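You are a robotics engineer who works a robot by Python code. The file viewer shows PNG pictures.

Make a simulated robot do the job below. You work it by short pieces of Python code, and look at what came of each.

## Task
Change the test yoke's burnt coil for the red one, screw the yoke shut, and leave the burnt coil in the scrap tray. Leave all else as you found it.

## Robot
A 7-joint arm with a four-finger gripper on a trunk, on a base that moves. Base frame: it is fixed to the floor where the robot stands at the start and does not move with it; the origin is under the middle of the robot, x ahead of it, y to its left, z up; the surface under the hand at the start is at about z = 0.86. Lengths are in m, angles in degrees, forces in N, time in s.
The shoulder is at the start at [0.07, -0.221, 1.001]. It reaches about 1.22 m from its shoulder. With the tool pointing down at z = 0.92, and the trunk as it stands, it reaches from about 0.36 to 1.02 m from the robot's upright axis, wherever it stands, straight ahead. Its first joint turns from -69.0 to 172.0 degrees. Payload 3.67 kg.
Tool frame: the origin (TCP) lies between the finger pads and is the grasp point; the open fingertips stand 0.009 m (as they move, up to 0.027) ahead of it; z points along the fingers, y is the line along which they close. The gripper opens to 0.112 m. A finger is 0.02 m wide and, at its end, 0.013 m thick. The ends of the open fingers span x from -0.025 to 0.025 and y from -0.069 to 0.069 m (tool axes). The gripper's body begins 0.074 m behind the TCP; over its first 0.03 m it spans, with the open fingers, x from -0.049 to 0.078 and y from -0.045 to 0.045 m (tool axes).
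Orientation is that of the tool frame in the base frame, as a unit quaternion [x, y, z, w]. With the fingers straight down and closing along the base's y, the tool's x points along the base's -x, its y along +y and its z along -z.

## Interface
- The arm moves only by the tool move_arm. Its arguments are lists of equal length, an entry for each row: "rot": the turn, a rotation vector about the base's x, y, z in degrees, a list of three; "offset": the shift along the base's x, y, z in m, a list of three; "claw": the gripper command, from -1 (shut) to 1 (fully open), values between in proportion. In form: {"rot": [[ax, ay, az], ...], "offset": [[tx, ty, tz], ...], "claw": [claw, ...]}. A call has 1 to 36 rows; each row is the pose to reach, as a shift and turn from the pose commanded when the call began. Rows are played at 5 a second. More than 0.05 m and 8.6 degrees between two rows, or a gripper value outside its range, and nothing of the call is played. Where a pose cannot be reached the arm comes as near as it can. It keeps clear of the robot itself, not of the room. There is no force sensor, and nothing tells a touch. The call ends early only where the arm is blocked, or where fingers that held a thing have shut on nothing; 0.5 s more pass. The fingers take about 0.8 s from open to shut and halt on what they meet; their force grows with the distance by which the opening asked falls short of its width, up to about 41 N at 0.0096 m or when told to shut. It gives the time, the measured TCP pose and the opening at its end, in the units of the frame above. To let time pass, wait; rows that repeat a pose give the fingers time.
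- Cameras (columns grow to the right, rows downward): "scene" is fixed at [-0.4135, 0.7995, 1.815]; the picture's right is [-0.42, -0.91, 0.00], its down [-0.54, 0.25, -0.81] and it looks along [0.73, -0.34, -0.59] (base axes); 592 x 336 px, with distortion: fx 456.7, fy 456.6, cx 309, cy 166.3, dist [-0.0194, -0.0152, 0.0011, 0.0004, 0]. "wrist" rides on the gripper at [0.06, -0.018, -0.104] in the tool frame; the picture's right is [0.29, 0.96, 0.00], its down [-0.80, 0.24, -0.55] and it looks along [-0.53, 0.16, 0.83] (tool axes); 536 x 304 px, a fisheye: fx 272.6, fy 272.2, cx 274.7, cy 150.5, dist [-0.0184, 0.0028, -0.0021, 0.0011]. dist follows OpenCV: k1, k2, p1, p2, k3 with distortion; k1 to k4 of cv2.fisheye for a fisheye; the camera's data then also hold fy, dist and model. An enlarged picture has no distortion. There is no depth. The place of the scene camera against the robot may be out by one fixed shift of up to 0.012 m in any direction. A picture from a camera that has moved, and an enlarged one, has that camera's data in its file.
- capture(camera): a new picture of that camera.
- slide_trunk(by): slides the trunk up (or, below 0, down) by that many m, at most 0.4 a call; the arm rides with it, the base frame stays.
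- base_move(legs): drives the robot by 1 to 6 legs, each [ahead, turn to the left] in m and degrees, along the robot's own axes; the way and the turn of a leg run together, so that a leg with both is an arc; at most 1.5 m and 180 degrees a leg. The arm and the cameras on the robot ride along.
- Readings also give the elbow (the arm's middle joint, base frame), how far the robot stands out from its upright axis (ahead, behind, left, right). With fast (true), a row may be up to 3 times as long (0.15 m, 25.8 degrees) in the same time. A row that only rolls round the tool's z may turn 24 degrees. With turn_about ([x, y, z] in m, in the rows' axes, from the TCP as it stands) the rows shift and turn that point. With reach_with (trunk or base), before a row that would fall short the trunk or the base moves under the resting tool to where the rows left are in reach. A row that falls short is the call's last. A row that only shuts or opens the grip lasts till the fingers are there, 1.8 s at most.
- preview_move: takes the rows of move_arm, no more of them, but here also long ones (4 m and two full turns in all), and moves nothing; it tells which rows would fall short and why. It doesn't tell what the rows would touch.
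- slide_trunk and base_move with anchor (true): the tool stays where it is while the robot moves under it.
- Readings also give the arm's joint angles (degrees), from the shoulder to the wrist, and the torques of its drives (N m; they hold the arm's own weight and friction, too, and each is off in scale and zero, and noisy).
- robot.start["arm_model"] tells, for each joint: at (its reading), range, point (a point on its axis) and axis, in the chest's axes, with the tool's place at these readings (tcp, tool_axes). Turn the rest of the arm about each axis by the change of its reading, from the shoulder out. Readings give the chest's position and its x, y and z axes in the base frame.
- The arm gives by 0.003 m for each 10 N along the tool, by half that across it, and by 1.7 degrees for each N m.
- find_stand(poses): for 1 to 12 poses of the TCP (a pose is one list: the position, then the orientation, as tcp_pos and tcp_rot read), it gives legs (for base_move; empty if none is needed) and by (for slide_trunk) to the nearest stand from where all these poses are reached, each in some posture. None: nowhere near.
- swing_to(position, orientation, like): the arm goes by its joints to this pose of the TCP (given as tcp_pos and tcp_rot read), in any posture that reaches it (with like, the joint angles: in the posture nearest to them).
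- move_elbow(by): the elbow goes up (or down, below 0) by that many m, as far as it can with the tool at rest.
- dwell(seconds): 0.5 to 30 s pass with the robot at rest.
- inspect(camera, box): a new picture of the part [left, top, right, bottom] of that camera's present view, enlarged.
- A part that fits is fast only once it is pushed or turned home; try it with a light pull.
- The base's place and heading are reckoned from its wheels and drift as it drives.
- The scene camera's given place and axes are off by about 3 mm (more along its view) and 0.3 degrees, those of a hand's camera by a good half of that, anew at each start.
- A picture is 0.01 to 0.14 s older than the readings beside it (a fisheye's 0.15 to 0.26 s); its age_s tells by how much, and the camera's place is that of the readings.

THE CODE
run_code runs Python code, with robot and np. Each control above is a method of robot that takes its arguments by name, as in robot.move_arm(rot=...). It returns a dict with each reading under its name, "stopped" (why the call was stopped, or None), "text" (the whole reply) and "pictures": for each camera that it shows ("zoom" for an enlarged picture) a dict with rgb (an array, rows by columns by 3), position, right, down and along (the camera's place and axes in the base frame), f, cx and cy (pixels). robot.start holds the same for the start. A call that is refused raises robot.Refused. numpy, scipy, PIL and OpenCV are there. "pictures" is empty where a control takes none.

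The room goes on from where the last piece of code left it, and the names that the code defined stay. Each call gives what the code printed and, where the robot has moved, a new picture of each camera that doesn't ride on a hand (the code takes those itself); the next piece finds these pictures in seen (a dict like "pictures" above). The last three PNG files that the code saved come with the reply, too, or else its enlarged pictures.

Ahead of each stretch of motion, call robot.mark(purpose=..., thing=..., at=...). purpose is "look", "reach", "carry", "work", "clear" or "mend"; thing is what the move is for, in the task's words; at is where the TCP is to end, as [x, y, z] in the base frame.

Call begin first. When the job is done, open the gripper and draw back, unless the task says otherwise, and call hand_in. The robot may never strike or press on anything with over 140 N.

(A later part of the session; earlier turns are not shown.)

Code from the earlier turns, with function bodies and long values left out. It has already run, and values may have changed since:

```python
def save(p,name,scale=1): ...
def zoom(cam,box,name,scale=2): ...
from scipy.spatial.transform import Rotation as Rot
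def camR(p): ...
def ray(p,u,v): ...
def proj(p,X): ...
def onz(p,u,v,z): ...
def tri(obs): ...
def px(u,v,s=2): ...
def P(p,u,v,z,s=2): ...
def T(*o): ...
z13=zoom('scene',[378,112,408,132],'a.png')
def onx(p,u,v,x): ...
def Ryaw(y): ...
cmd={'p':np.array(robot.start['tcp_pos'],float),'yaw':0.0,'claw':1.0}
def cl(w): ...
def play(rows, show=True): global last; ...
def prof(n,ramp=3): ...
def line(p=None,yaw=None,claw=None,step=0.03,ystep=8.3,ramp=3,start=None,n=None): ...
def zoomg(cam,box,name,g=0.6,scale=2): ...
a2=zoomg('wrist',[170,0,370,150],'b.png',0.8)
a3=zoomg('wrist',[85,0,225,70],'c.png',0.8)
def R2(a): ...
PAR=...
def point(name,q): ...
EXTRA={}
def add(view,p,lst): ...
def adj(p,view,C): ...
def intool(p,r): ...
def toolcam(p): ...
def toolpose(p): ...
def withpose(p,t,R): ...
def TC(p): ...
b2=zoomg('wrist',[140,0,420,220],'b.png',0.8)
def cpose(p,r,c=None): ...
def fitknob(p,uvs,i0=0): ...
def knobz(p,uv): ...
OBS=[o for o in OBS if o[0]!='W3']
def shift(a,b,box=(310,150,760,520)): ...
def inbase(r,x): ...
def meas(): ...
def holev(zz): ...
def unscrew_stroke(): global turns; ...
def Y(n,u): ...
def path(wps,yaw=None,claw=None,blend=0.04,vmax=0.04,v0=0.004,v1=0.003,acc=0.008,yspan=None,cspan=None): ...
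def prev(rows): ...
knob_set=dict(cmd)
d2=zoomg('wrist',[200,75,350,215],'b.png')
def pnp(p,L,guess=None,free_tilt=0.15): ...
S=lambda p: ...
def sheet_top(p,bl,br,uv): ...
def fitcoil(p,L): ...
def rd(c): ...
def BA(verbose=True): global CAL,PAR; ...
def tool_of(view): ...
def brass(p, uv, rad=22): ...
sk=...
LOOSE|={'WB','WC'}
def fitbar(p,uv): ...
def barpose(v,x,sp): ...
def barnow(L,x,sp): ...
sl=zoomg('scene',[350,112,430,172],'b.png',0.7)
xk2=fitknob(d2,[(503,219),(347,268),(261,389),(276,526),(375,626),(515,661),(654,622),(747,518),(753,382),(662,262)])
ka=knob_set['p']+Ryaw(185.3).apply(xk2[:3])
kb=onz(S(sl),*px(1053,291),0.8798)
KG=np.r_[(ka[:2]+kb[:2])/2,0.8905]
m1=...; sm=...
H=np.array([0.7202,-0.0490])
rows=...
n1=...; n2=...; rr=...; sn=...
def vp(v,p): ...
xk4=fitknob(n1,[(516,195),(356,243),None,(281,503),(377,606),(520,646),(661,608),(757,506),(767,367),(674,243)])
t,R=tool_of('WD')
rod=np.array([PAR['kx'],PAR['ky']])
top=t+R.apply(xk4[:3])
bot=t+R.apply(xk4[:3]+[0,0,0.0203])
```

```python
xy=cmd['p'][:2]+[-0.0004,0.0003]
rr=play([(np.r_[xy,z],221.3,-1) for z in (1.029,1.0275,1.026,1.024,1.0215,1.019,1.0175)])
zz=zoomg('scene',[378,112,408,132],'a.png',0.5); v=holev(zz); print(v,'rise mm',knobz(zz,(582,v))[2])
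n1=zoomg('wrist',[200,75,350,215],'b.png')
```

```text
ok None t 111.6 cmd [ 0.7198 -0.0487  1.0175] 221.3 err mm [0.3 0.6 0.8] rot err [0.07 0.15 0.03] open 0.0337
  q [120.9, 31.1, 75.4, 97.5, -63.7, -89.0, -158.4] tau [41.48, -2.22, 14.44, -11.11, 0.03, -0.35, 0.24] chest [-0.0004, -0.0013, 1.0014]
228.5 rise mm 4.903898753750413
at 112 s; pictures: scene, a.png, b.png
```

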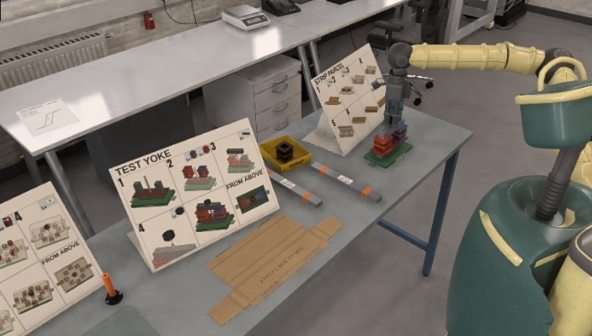

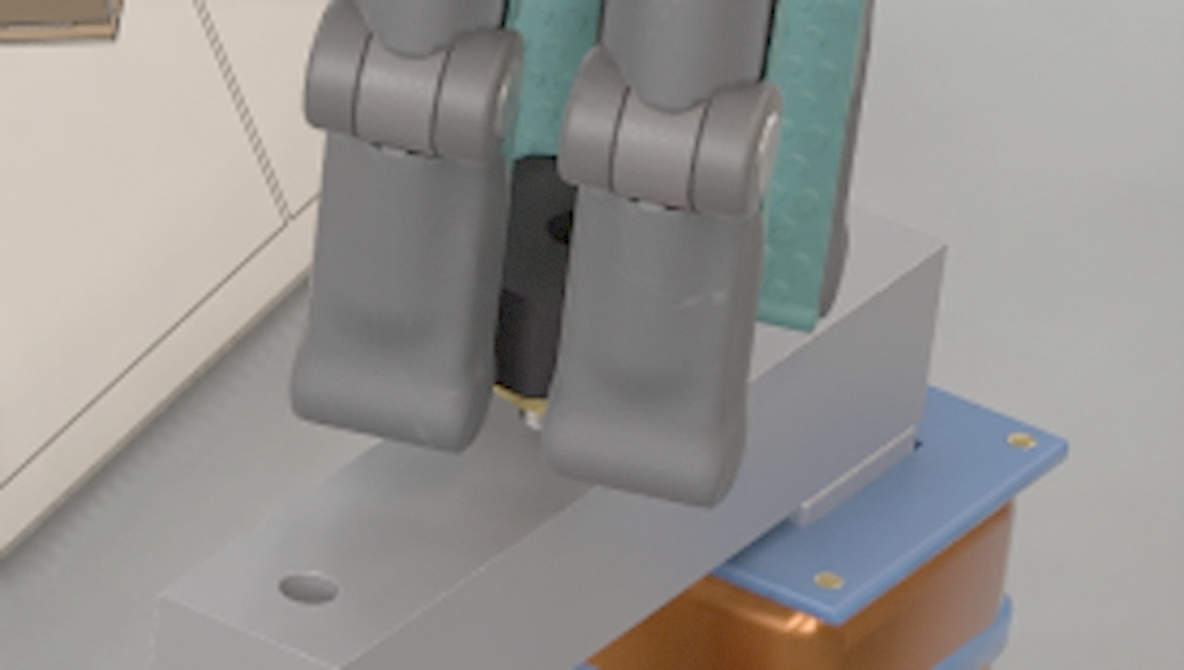

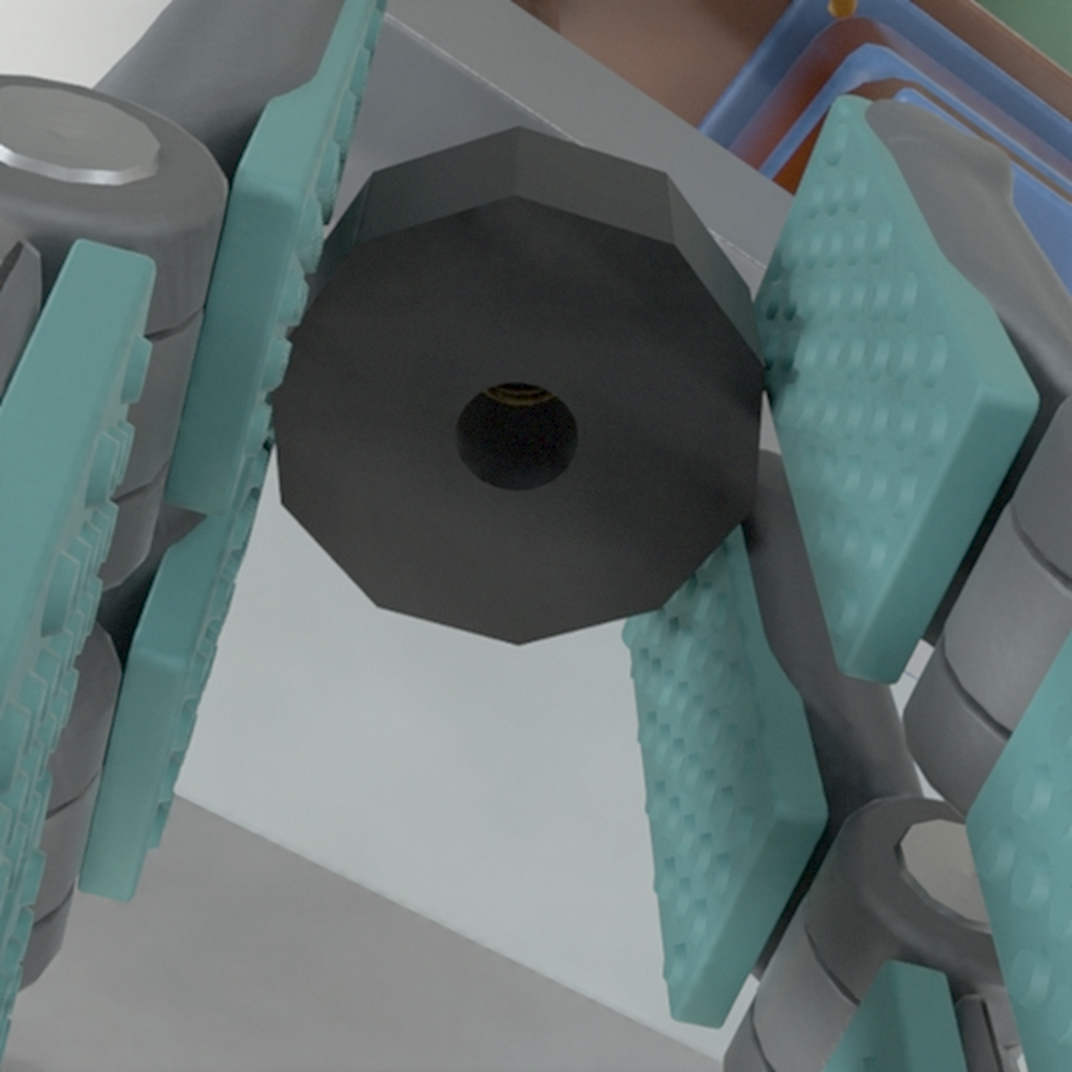

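```python
KC=np.array([0.7204,-0.0487])
robot.mark(purpose='work',thing="the yoke's knob (screw shut)",at=[*KC,1.0155])
rows=[(np.r_[(xy+KC)/2,1.0165],219.3,-1)]
rows+=line([*KC,1.015],-138.7,ystep=22,ramp=4,start=rows[-1])
rr=play(rows); tin=1
zz=zoomg('scene',[378,112,408,132],'a.png',0.5); v=holev(zz); print(v,'rise mm',knobz(zz,(582,v))[2])
n1=zoomg('wrist',[200,75,350,215],'b.png')
```

```text
ok None t 116.2 cmd [ 0.7204 -0.0487  1.015 ] -138.7 err mm [0.4 1.3 2.3] rot err [ 0.16 -0.43 -0.19] open 0.0337
  q [157.6, -10.7, 9.3, 97.8, 7.3, -58.1, 147.9] tau [30.63, 10.76, -4.8, -15.97, -0.55, -0.07, 0.41] chest [-0.0001, 0.0005, 1.0011]
238.5 rise mm 3.5789704193993632
at 116 s; pictures: scene, a.png, b.png
```

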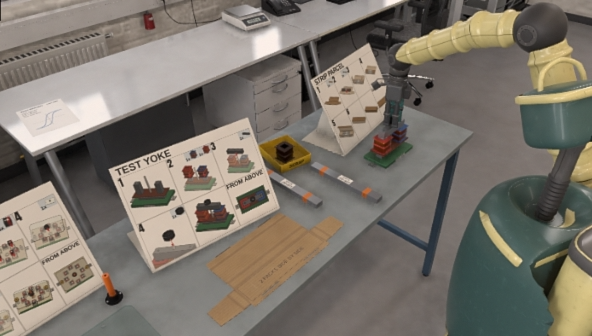

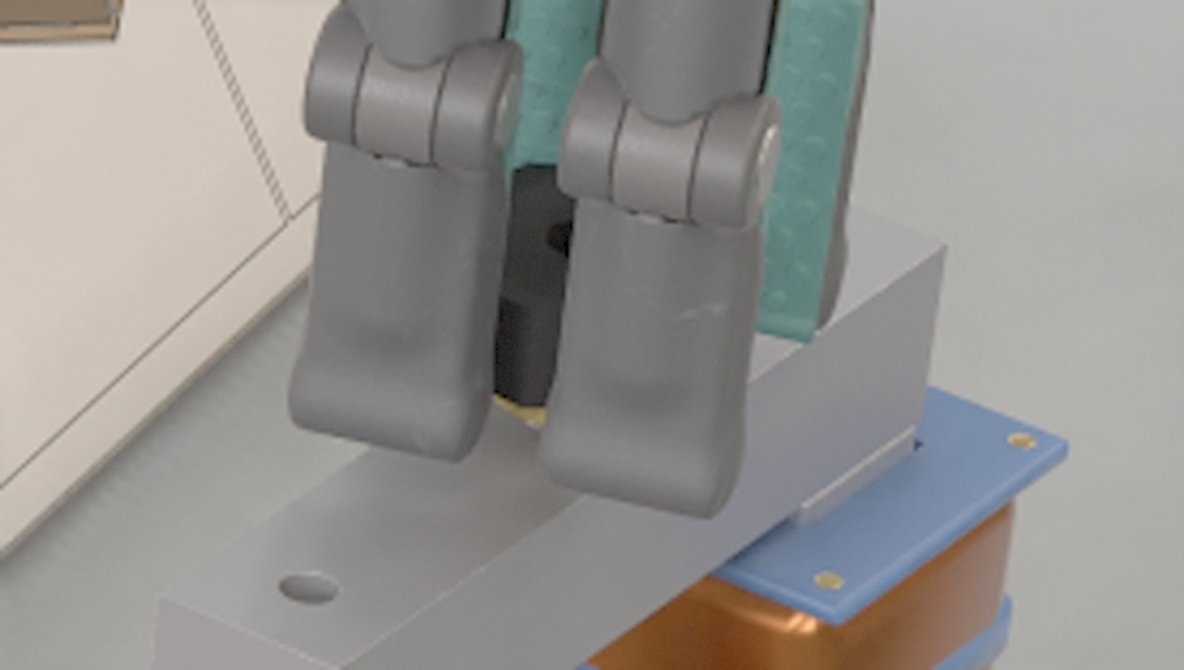

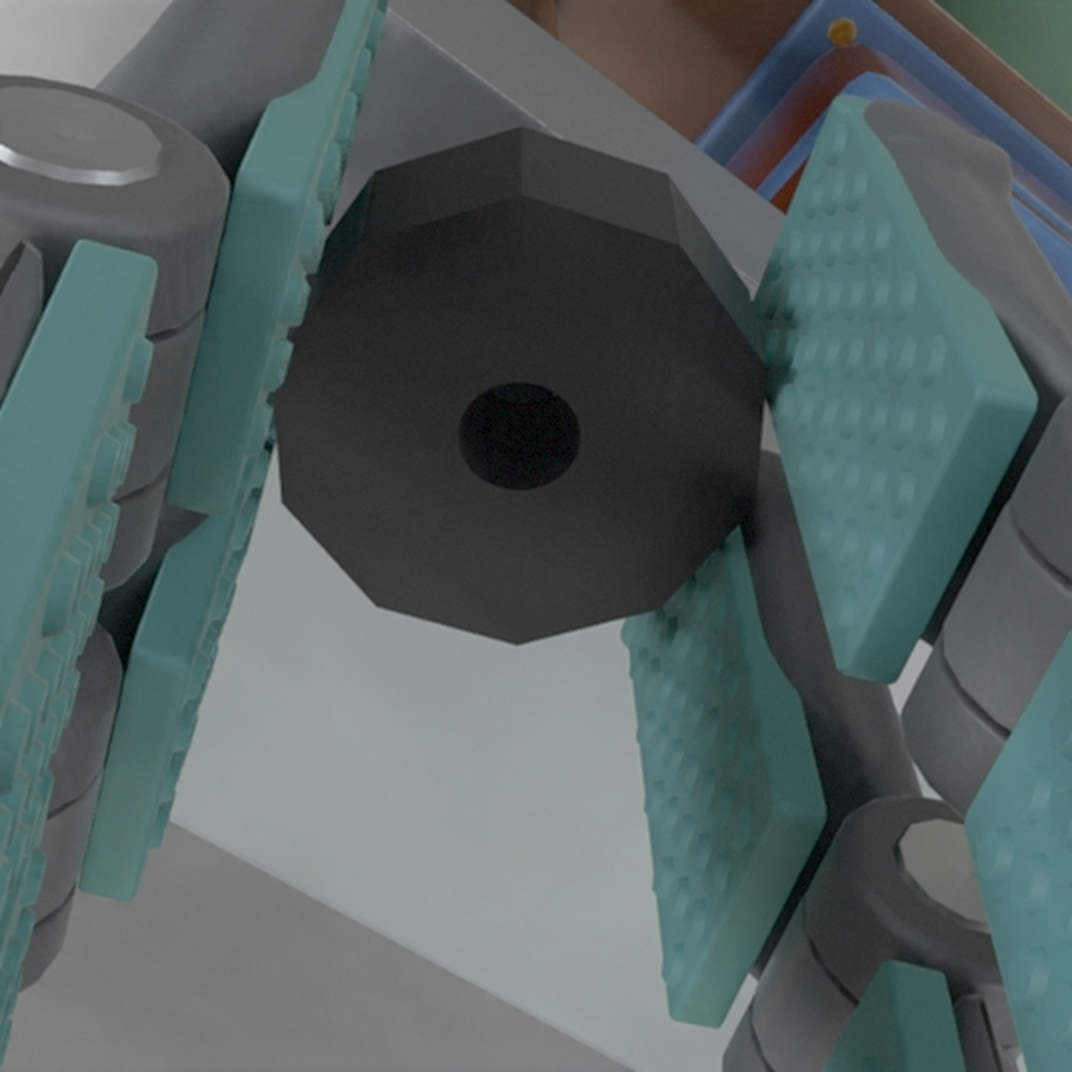

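```python
print([l for l in last['text'].split('\n') if 'allow' in l])
rise=0.00375
def screw_stroke(end=-174.7):
    global rise
    z=1.0135+rise
    robot.mark(purpose='work',thing="the yoke's knob (screw shut)",at=[*KC,z-0.0013])
    rows=[(np.r_[KC,z],cmd['yaw'],cl(0.048))]
    rows+=line(None,221.3,ystep=23,ramp=4,start=rows[-1])
    play(rows)
    rows=[(np.r_[KC,z],221.3,-1)]
    dz=0.00125*(221.3-end)/360
    rows+=line(np.r_[KC,z-dz-0.0005],end,ystep=22,ramp=3,start=rows[-1])
    if not prev(rows): return
    r=play(rows); rise-=dz
    print([l for l in last['text'].split('\n') if 'allow' in l or 'elbow' in l])
    zz=zoomg('scene',[378,112,408,132],'a.png',0.5); v=holev(zz)
    print(v,'rise mm',knobz(zz,(582,v))[2],'expected',rise*1000)
    return zz
zz=screw_stroke()
n1=zoomg('wrist',[200,75,350,215],'b.png')
```

```text
["joints allow a turn about the tool's z of: [20.0, -360.0]"]
ok None t 120.5 cmd [ 0.7204 -0.0487  1.0172] 221.3 err mm [-0.1   0.9  -0.45] rot err [ 0.08 -0.21  0.39] open 0.0484
  q [120.5, 31.4, 76.1, 97.8, -64.3, -89.2, -158.5] tau [41.29, -3.25, 16.72, -10.67, 0.07, 0.07, 0.38] chest [0.0001, 0.0002, 1.0006]
22 would fall short: row 22 (row 22: the arm would meet the robot's body; short by 0.0 m and 6.0 degrees; another posture of the arm reaches the last pose; with reach_with the robot looks for a place from which the rows are in reach)
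at 120 s; pictures: scene, b.png
```

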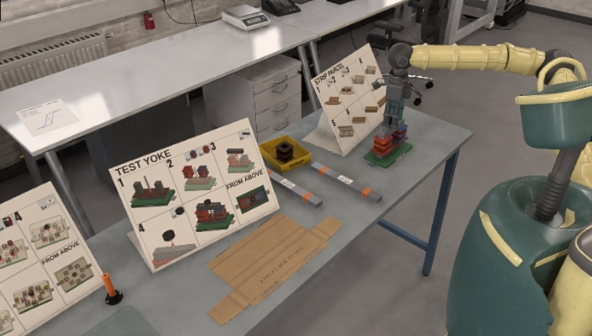

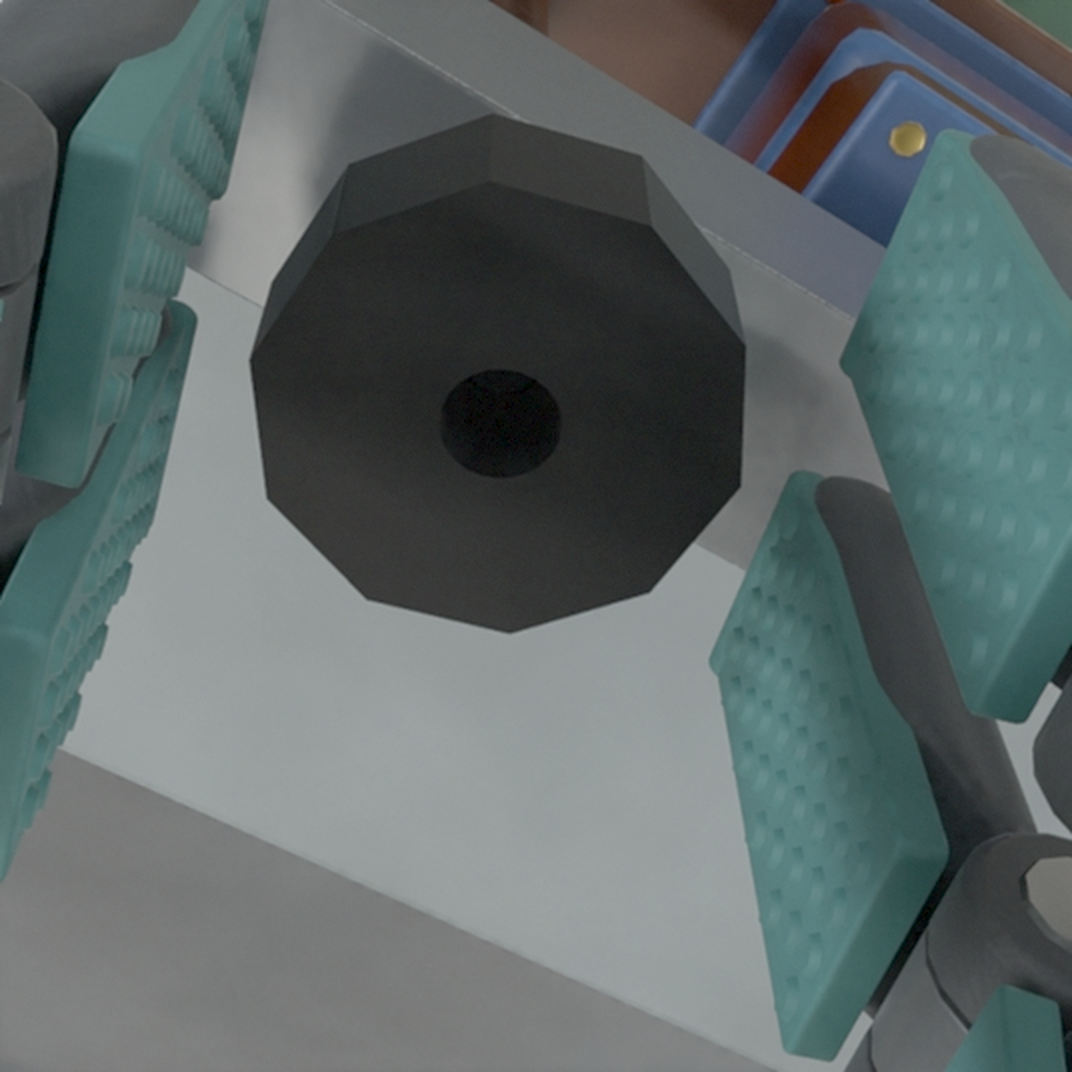

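```python
def turn_in(end):
    global rise
    z=1.0135+rise
    rows=[(np.r_[KC,z],221.3,-1)]
    dz=0.00125*(221.3-end)/360
    rows+=line(np.r_[KC,z-dz-0.0005],end,ystep=22,ramp=3,start=rows[-1])
    if not prev(rows): return
    r=play(rows); rise-=dz
    zz=zoomg('scene',[378,112,408,132],'a.png',0.5); v=holev(zz)
    print(v,'rise mm',knobz(zz,(582,v))[2],'expected',rise*1000)
    return zz
def rewind():
    z=1.0135+rise
    robot.mark(purpose='work',thing="the yoke's knob (screw shut)",at=[*KC,z-0.0013])
    rows=[(np.r_[KC,z],cmd['yaw'],cl(0.048))]
    rows+=line(None,221.3,ystep=23,ramp=4,start=rows[-1])
    return play(rows)
zz=turn_in(-156.7)
n1=zoomg('wrist',[200,75,350,215],'b.png')
```

```text
21 every row is in reach
ok None t 125.3 cmd [ 0.7204 -0.0487  1.0154] -156.7 err mm [ 0.2     0.6    -0.1375] rot err [ 0.05 -0.22 -0.12] open 0.0334
  q [157.9, -13.5, 6.7, 97.9, 11.6, -58.6, 162.1] tau [30.48, 9.61, -4.87, -18.26, -0.02, -0.15, 0.35] chest [0.0, 0.0003, 1.0014]
220.5 rise mm 5.962950435688841 expected 2.4374999999999996
at 125 s; pictures: scene, a.png, b.png
```

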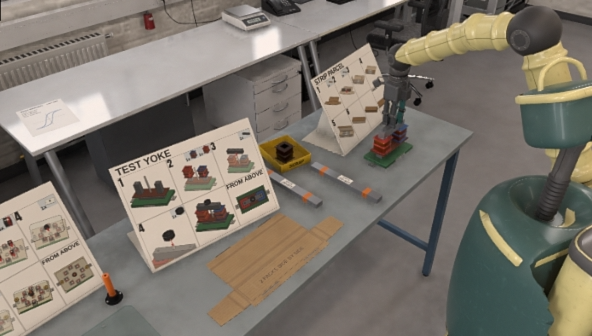

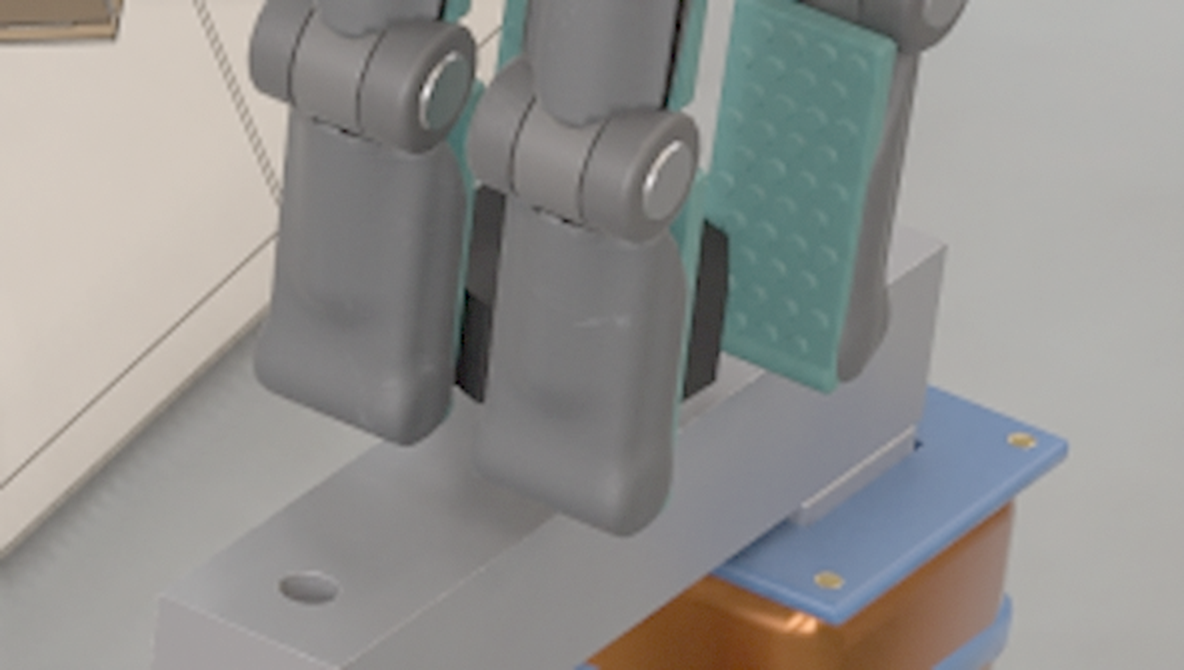

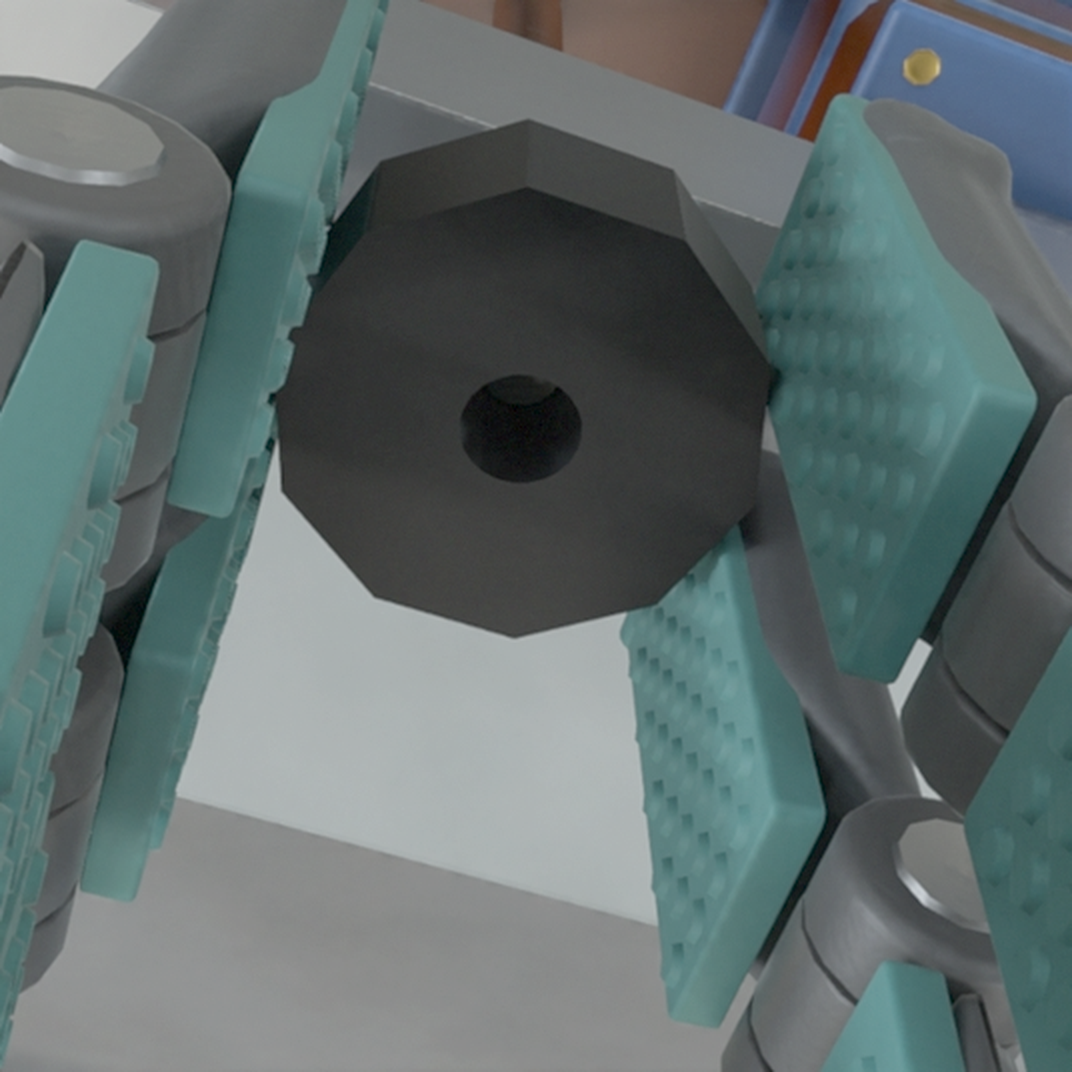

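```python
rewind()
zz=zoomg('scene',[378,112,408,132],'c.png',0.5); v=holev(zz); print('before turn',v,knobz(zz,(582,v))[2])
zz=turn_in(-156.7)
n1=zoomg('wrist',[200,75,350,215],'b.png')
```

```text
ok None t 130.2 cmd [ 0.7204 -0.0487  1.0159] 221.3 err mm [ 1.8    -0.5    -1.6375] rot err [ 0.04 -0.11  0.03] open 0.0482
  q [120.2, 31.3, 76.2, 97.7, -64.5, -89.3, -158.2] tau [41.17, -4.92, 16.5, -10.47, 0.22, -0.03, 0.37] chest [-0.0007, -0.0006, 1.0013]
numpy/_core/fromnumeric.py:3860: RuntimeWarning: Mean of empty slice.
  return _methods._mean(a, axis=axis, dtype=dtype,
numpy/_core/_methods.py:144: RuntimeWarning: invalid value encountered in scalar divide
  ret = ret.dtype.type(ret / rcount)
code24:5: RuntimeWarning: Mean of empty slice.
  idx=np.where(col<m+0.4*(np.median(col[col<40])-m))[0]; return (idx.mean()+40)*2+.5
before turn nan nan
21 every row is in reach
ok None t 135.0 cmd [ 0.7204 -0.0487  1.0141] -156.7 err mm [ 0.5    1.8   -0.725] rot err [ 0.07 -0.34 -0.34] open 0.0318
  q [157.9, -13.2, 7.1, 97.9, 11.0, -58.3, 162.9] tau [31.69, 10.52, -3.76, -17.56, 0.53, -0.94, 0.33] chest [0.0004, 0.0, 1.0002]
228.5 rise mm 4.903898753750413 expected 1.1249999999999996
at 135 s; pictures: scene, c.png, a.png, b.png
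```

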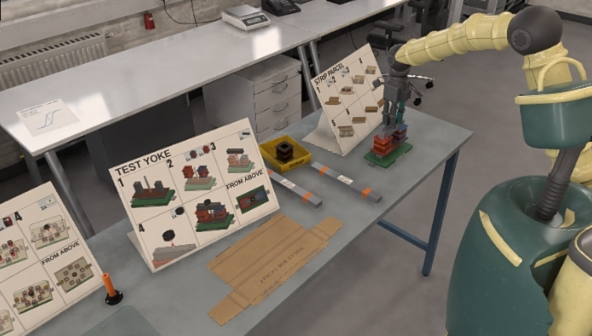

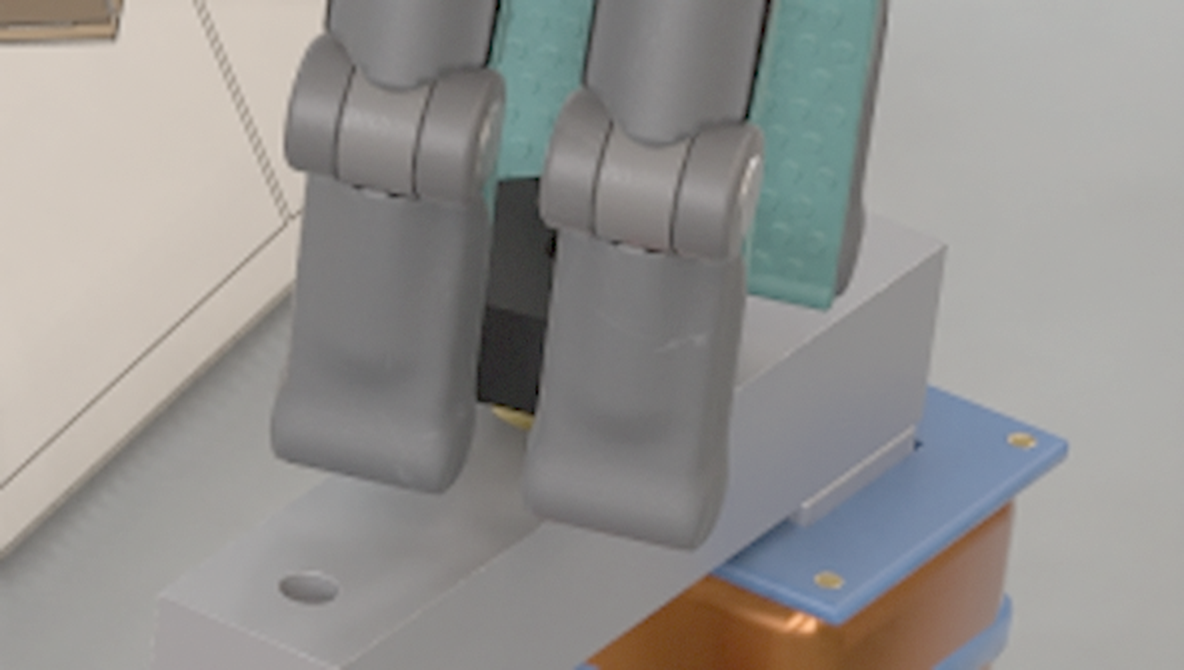

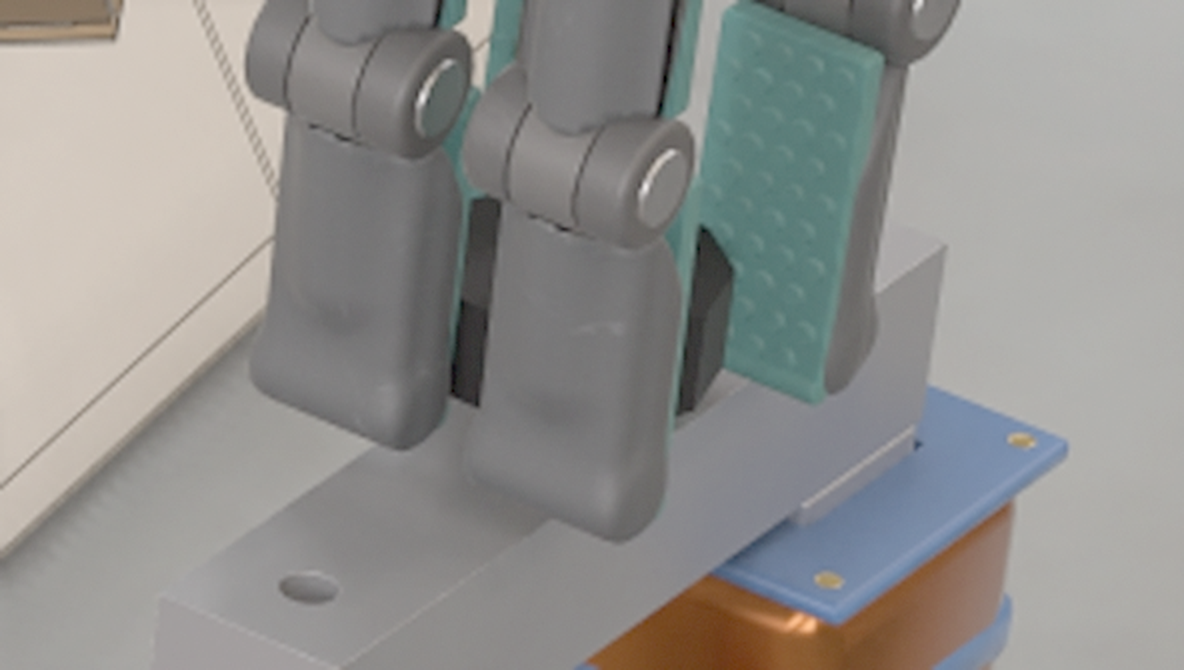

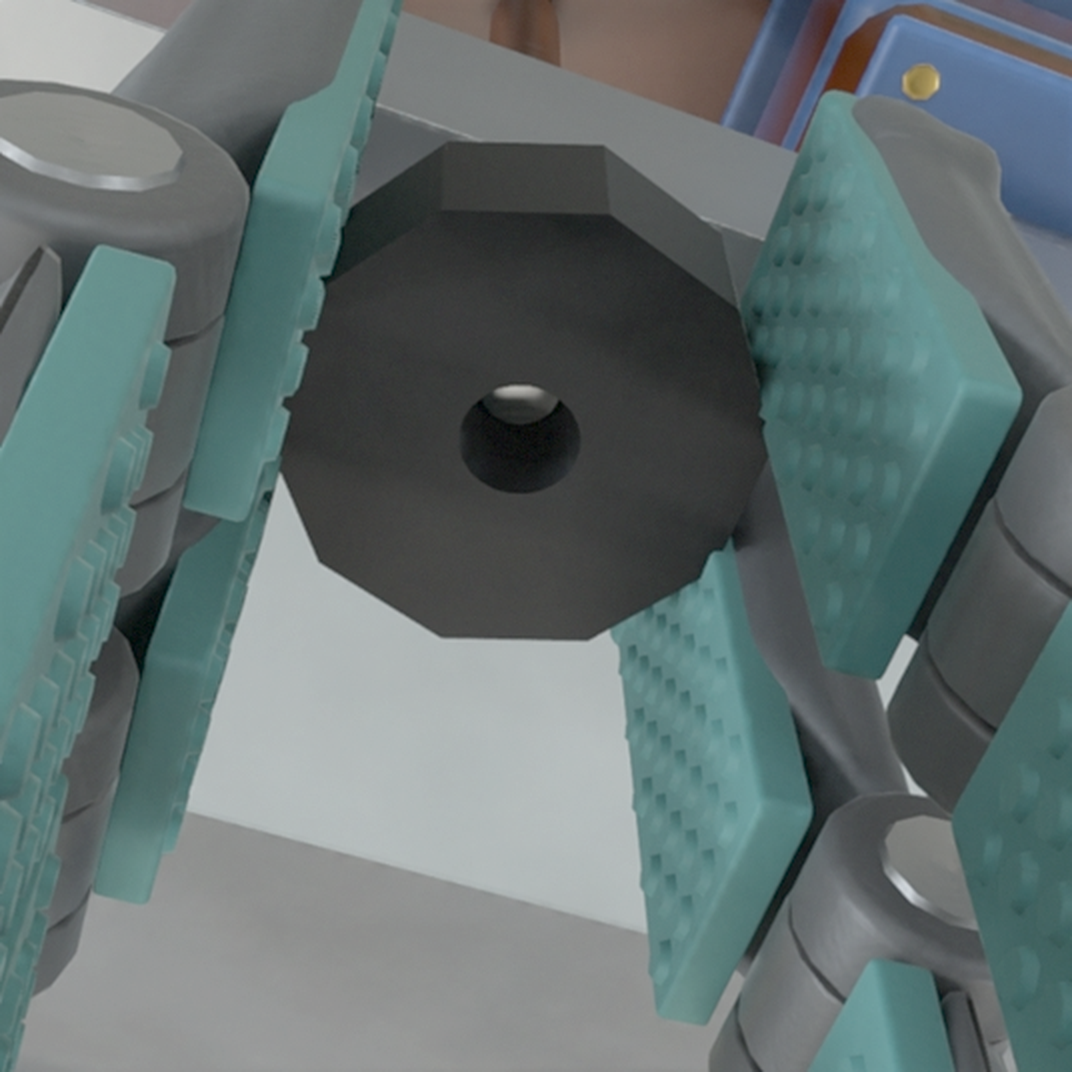

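```python
z=1.0135+rise
robot.mark(purpose='work',thing="the yoke's knob (screw shut)",at=[*KC,1.0135])
rows=[(np.r_[KC,z],cmd['yaw'],cl(0.048))]
rows+=line(None,204.0,ystep=23,ramp=4,start=rows[-1])
play(rows)
rows=[(np.r_[KC,z],204.0,-1)]
rows+=line(np.r_[KC,1.0133],204-312,ystep=22,ramp=4,start=rows[-1])
if prev(rows):
    play(rows)
    zz=zoomg('scene',[378,112,408,132],'a.png',0.5)
    n1=zoomg('wrist',[200,75,350,215],'b.png')
```

```text
ok None t 139.7 cmd [ 0.7204 -0.0487  1.0146] 204.0 err mm [ 0.6   -0.1   -0.425] rot err [ 0.14 -0.09  0.13] open 0.0476
  q [121.0, 31.2, 75.0, 97.9, -63.9, -88.3, -141.2] tau [42.18, -3.51, 15.75, -11.13, 0.0, -0.02, 0.3] chest [-0.0005, -0.0011, 1.0014]
19 every row is in reach
ok None t 144.1 cmd [ 0.7204 -0.0487  1.0133] -108.0 err mm [-0.6  1.7  0.5] rot err [ 0.07 -0.09 -0.3 ] open 0.0317
  q [155.3, -1.9, 17.7, 97.9, -6.7, -58.0, 128.8] tau [34.43, 5.68, 0.65, -19.24, 0.52, 0.26, 0.19] chest [-0.0005, -0.0009, 1.0007]
at 144 s; pictures: scene, a.png, b.png
```

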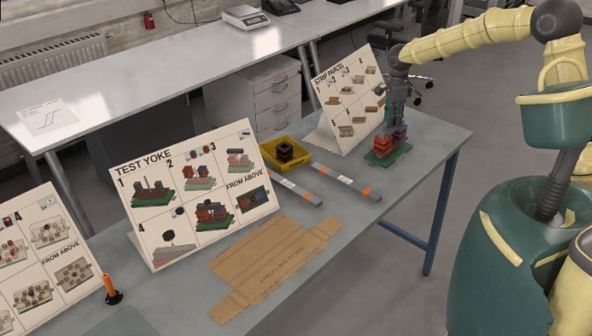

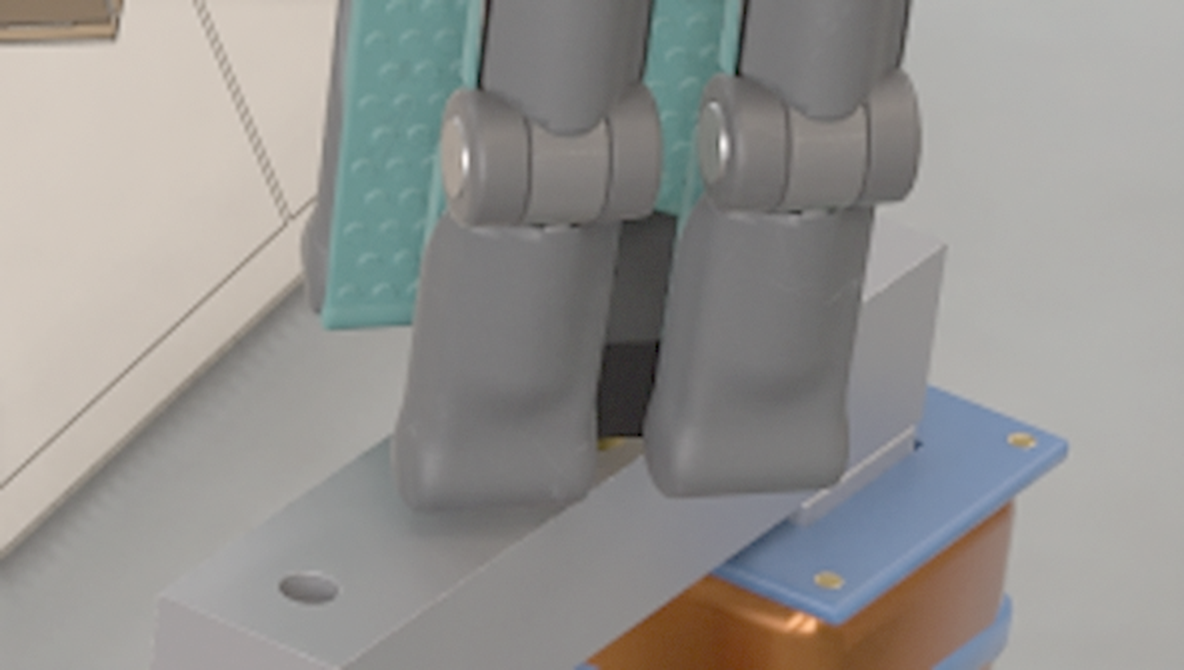

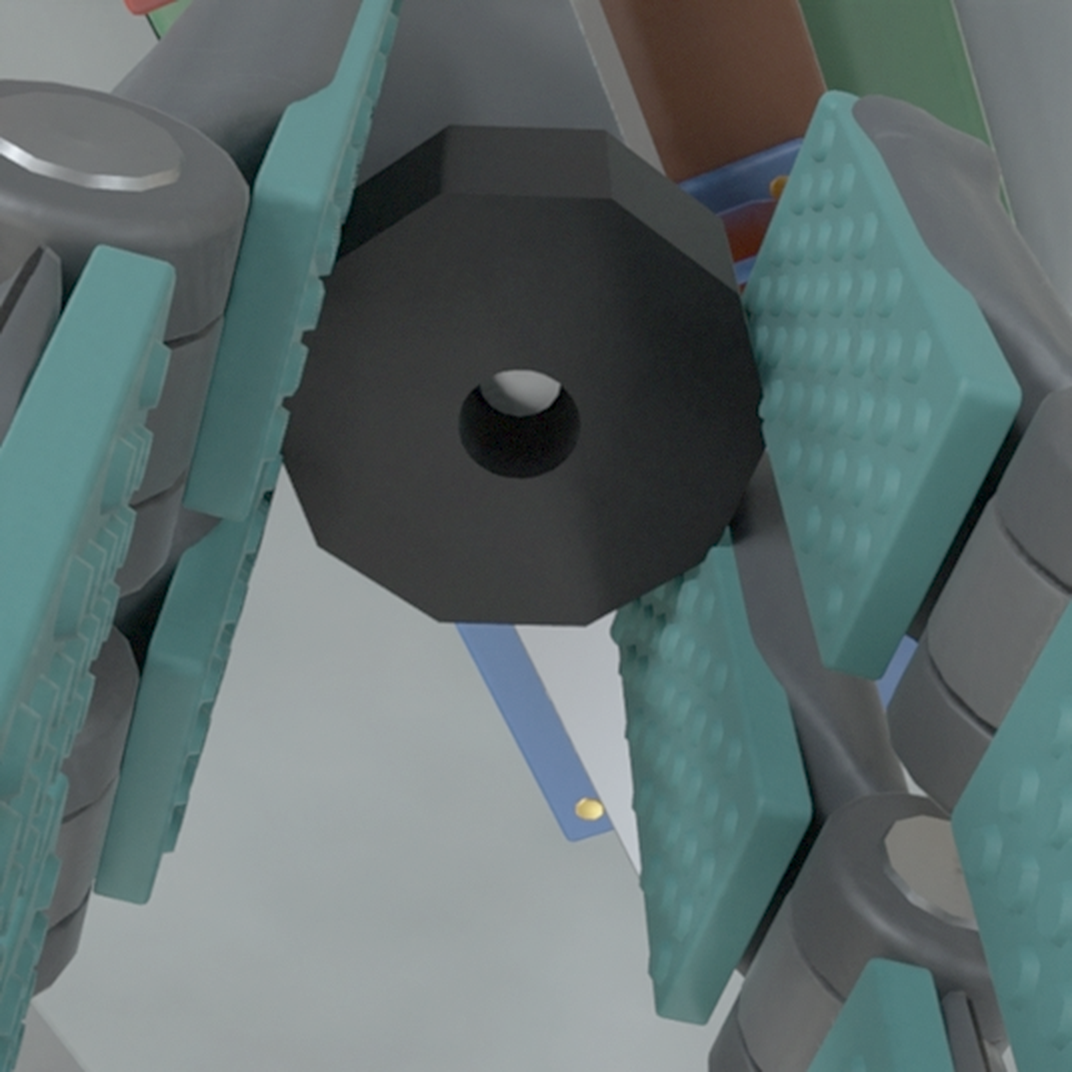

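```python
play(line(None,-126,n=4,ramp=1))
n1=zoomg('wrist',[200,75,350,215],'b.png')
```

```text
ok None t 145.2 cmd [ 0.7204 -0.0487  1.0133] -126.0 err mm [-0.8  1.7  0.4] rot err [ 0.05 -0.1   0.36] open 0.0317
  q [156.3, -5.4, 14.3, 97.9, -1.1, -57.6, 141.6] tau [33.09, 7.4, -1.0, -18.39, -0.09, -0.1, 0.57] chest [-0.0004, -0.0007, 1.001]
at 145 s; pictures: scene, b.png
```

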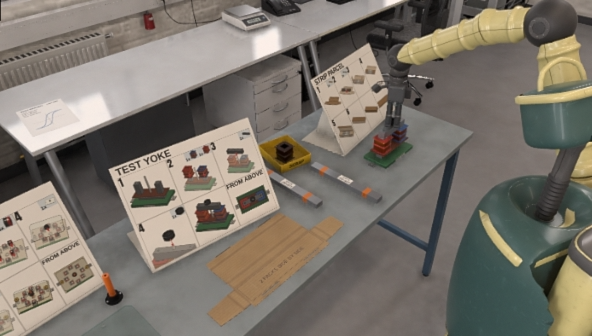

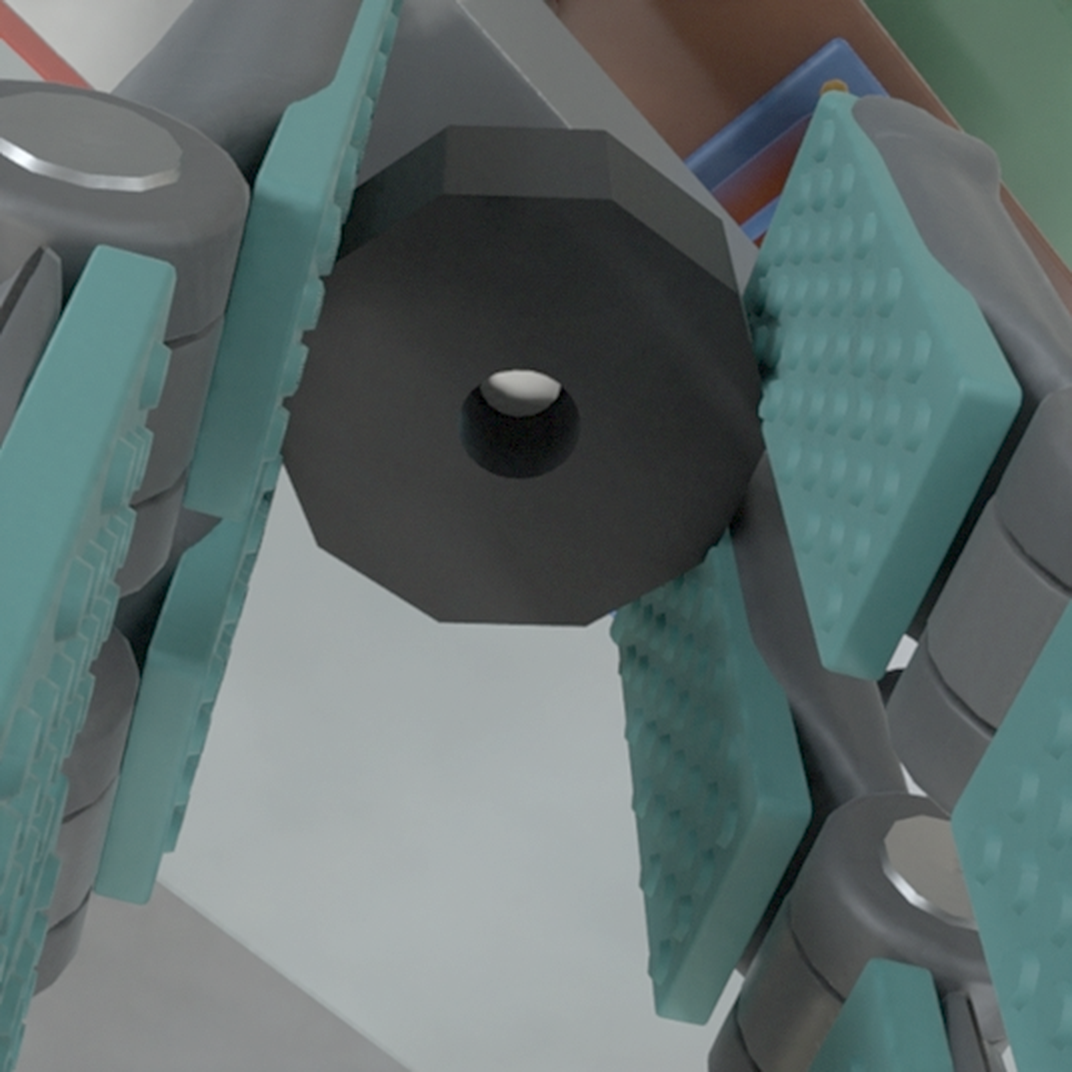

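```python
play(line(None,-132,n=3,ramp=1))
n1=zoomg('wrist',[200,75,350,215],'b.png')
```

```text
ok None t 146.1 cmd [ 0.7204 -0.0487  1.0133] -132.0 err mm [-0.8  1.8  0.4] rot err [-0.1  -0.05  0.52] open 0.0317
  q [156.6, -6.8, 13.0, 97.9, 1.0, -57.7, 145.5] tau [32.56, 11.24, -1.8, -20.01, 0.83, 0.54, 0.39] chest [-0.0007, -0.0006, 1.001]
at 146 s; pictures: scene, b.png
```

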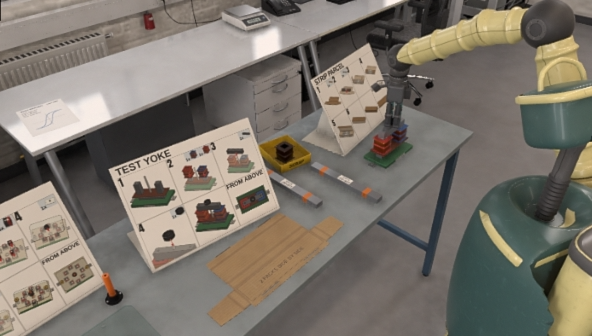

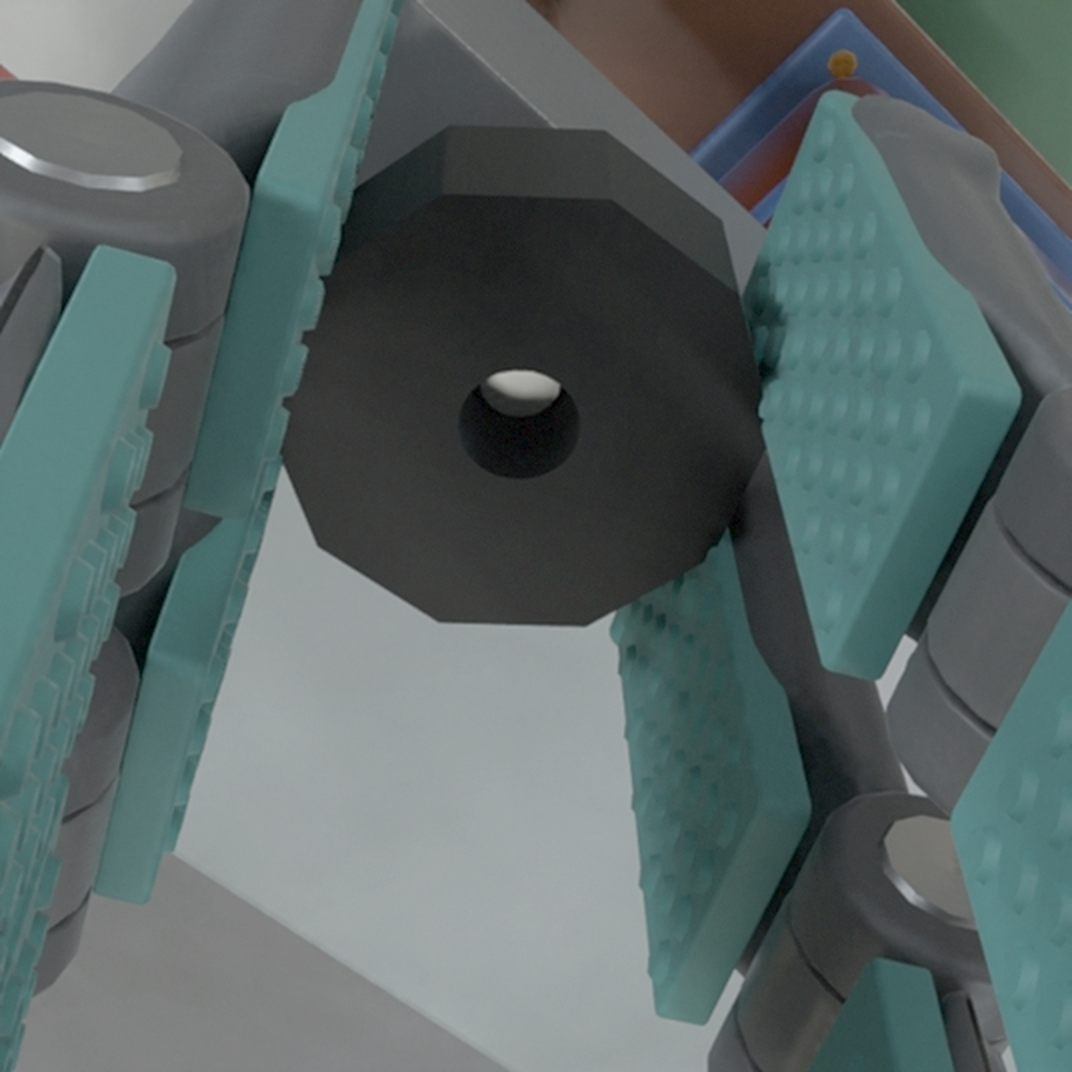

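```python
r=play(line(None,-144,n=3,ramp=1))
def yerr(r): return (Rot.from_quat(r['tcp_rot'])*Ryaw(cmd['yaw']).inv()).as_rotvec(degrees=True)[2]
if r['joint torques'][6]<0.75 and yerr(r)<1.0 and not r['stopped']:
    r=play(line(None,-156,n=3,ramp=1))
n1=zoomg('wrist',[200,75,350,215],'b.png')
zz=zoomg('scene',[378,112,408,132],'a.png',0.5)
```

```text
ok None t 147.0 cmd [ 0.7204 -0.0487  1.0133] -144.0 err mm [-0.7  1.9  0.4] rot err [-0.04  0.11  0.98] open 0.0317
  q [157.0, -9.0, 10.9, 97.8, 4.7, -58.1, 154.2] tau [33.15, 8.49, -2.15, -18.33, 0.77, 1.07, 1.05] chest [0.0004, -0.0004, 0.9998]
at 147 s; pictures: scene, b.png, a.png
```

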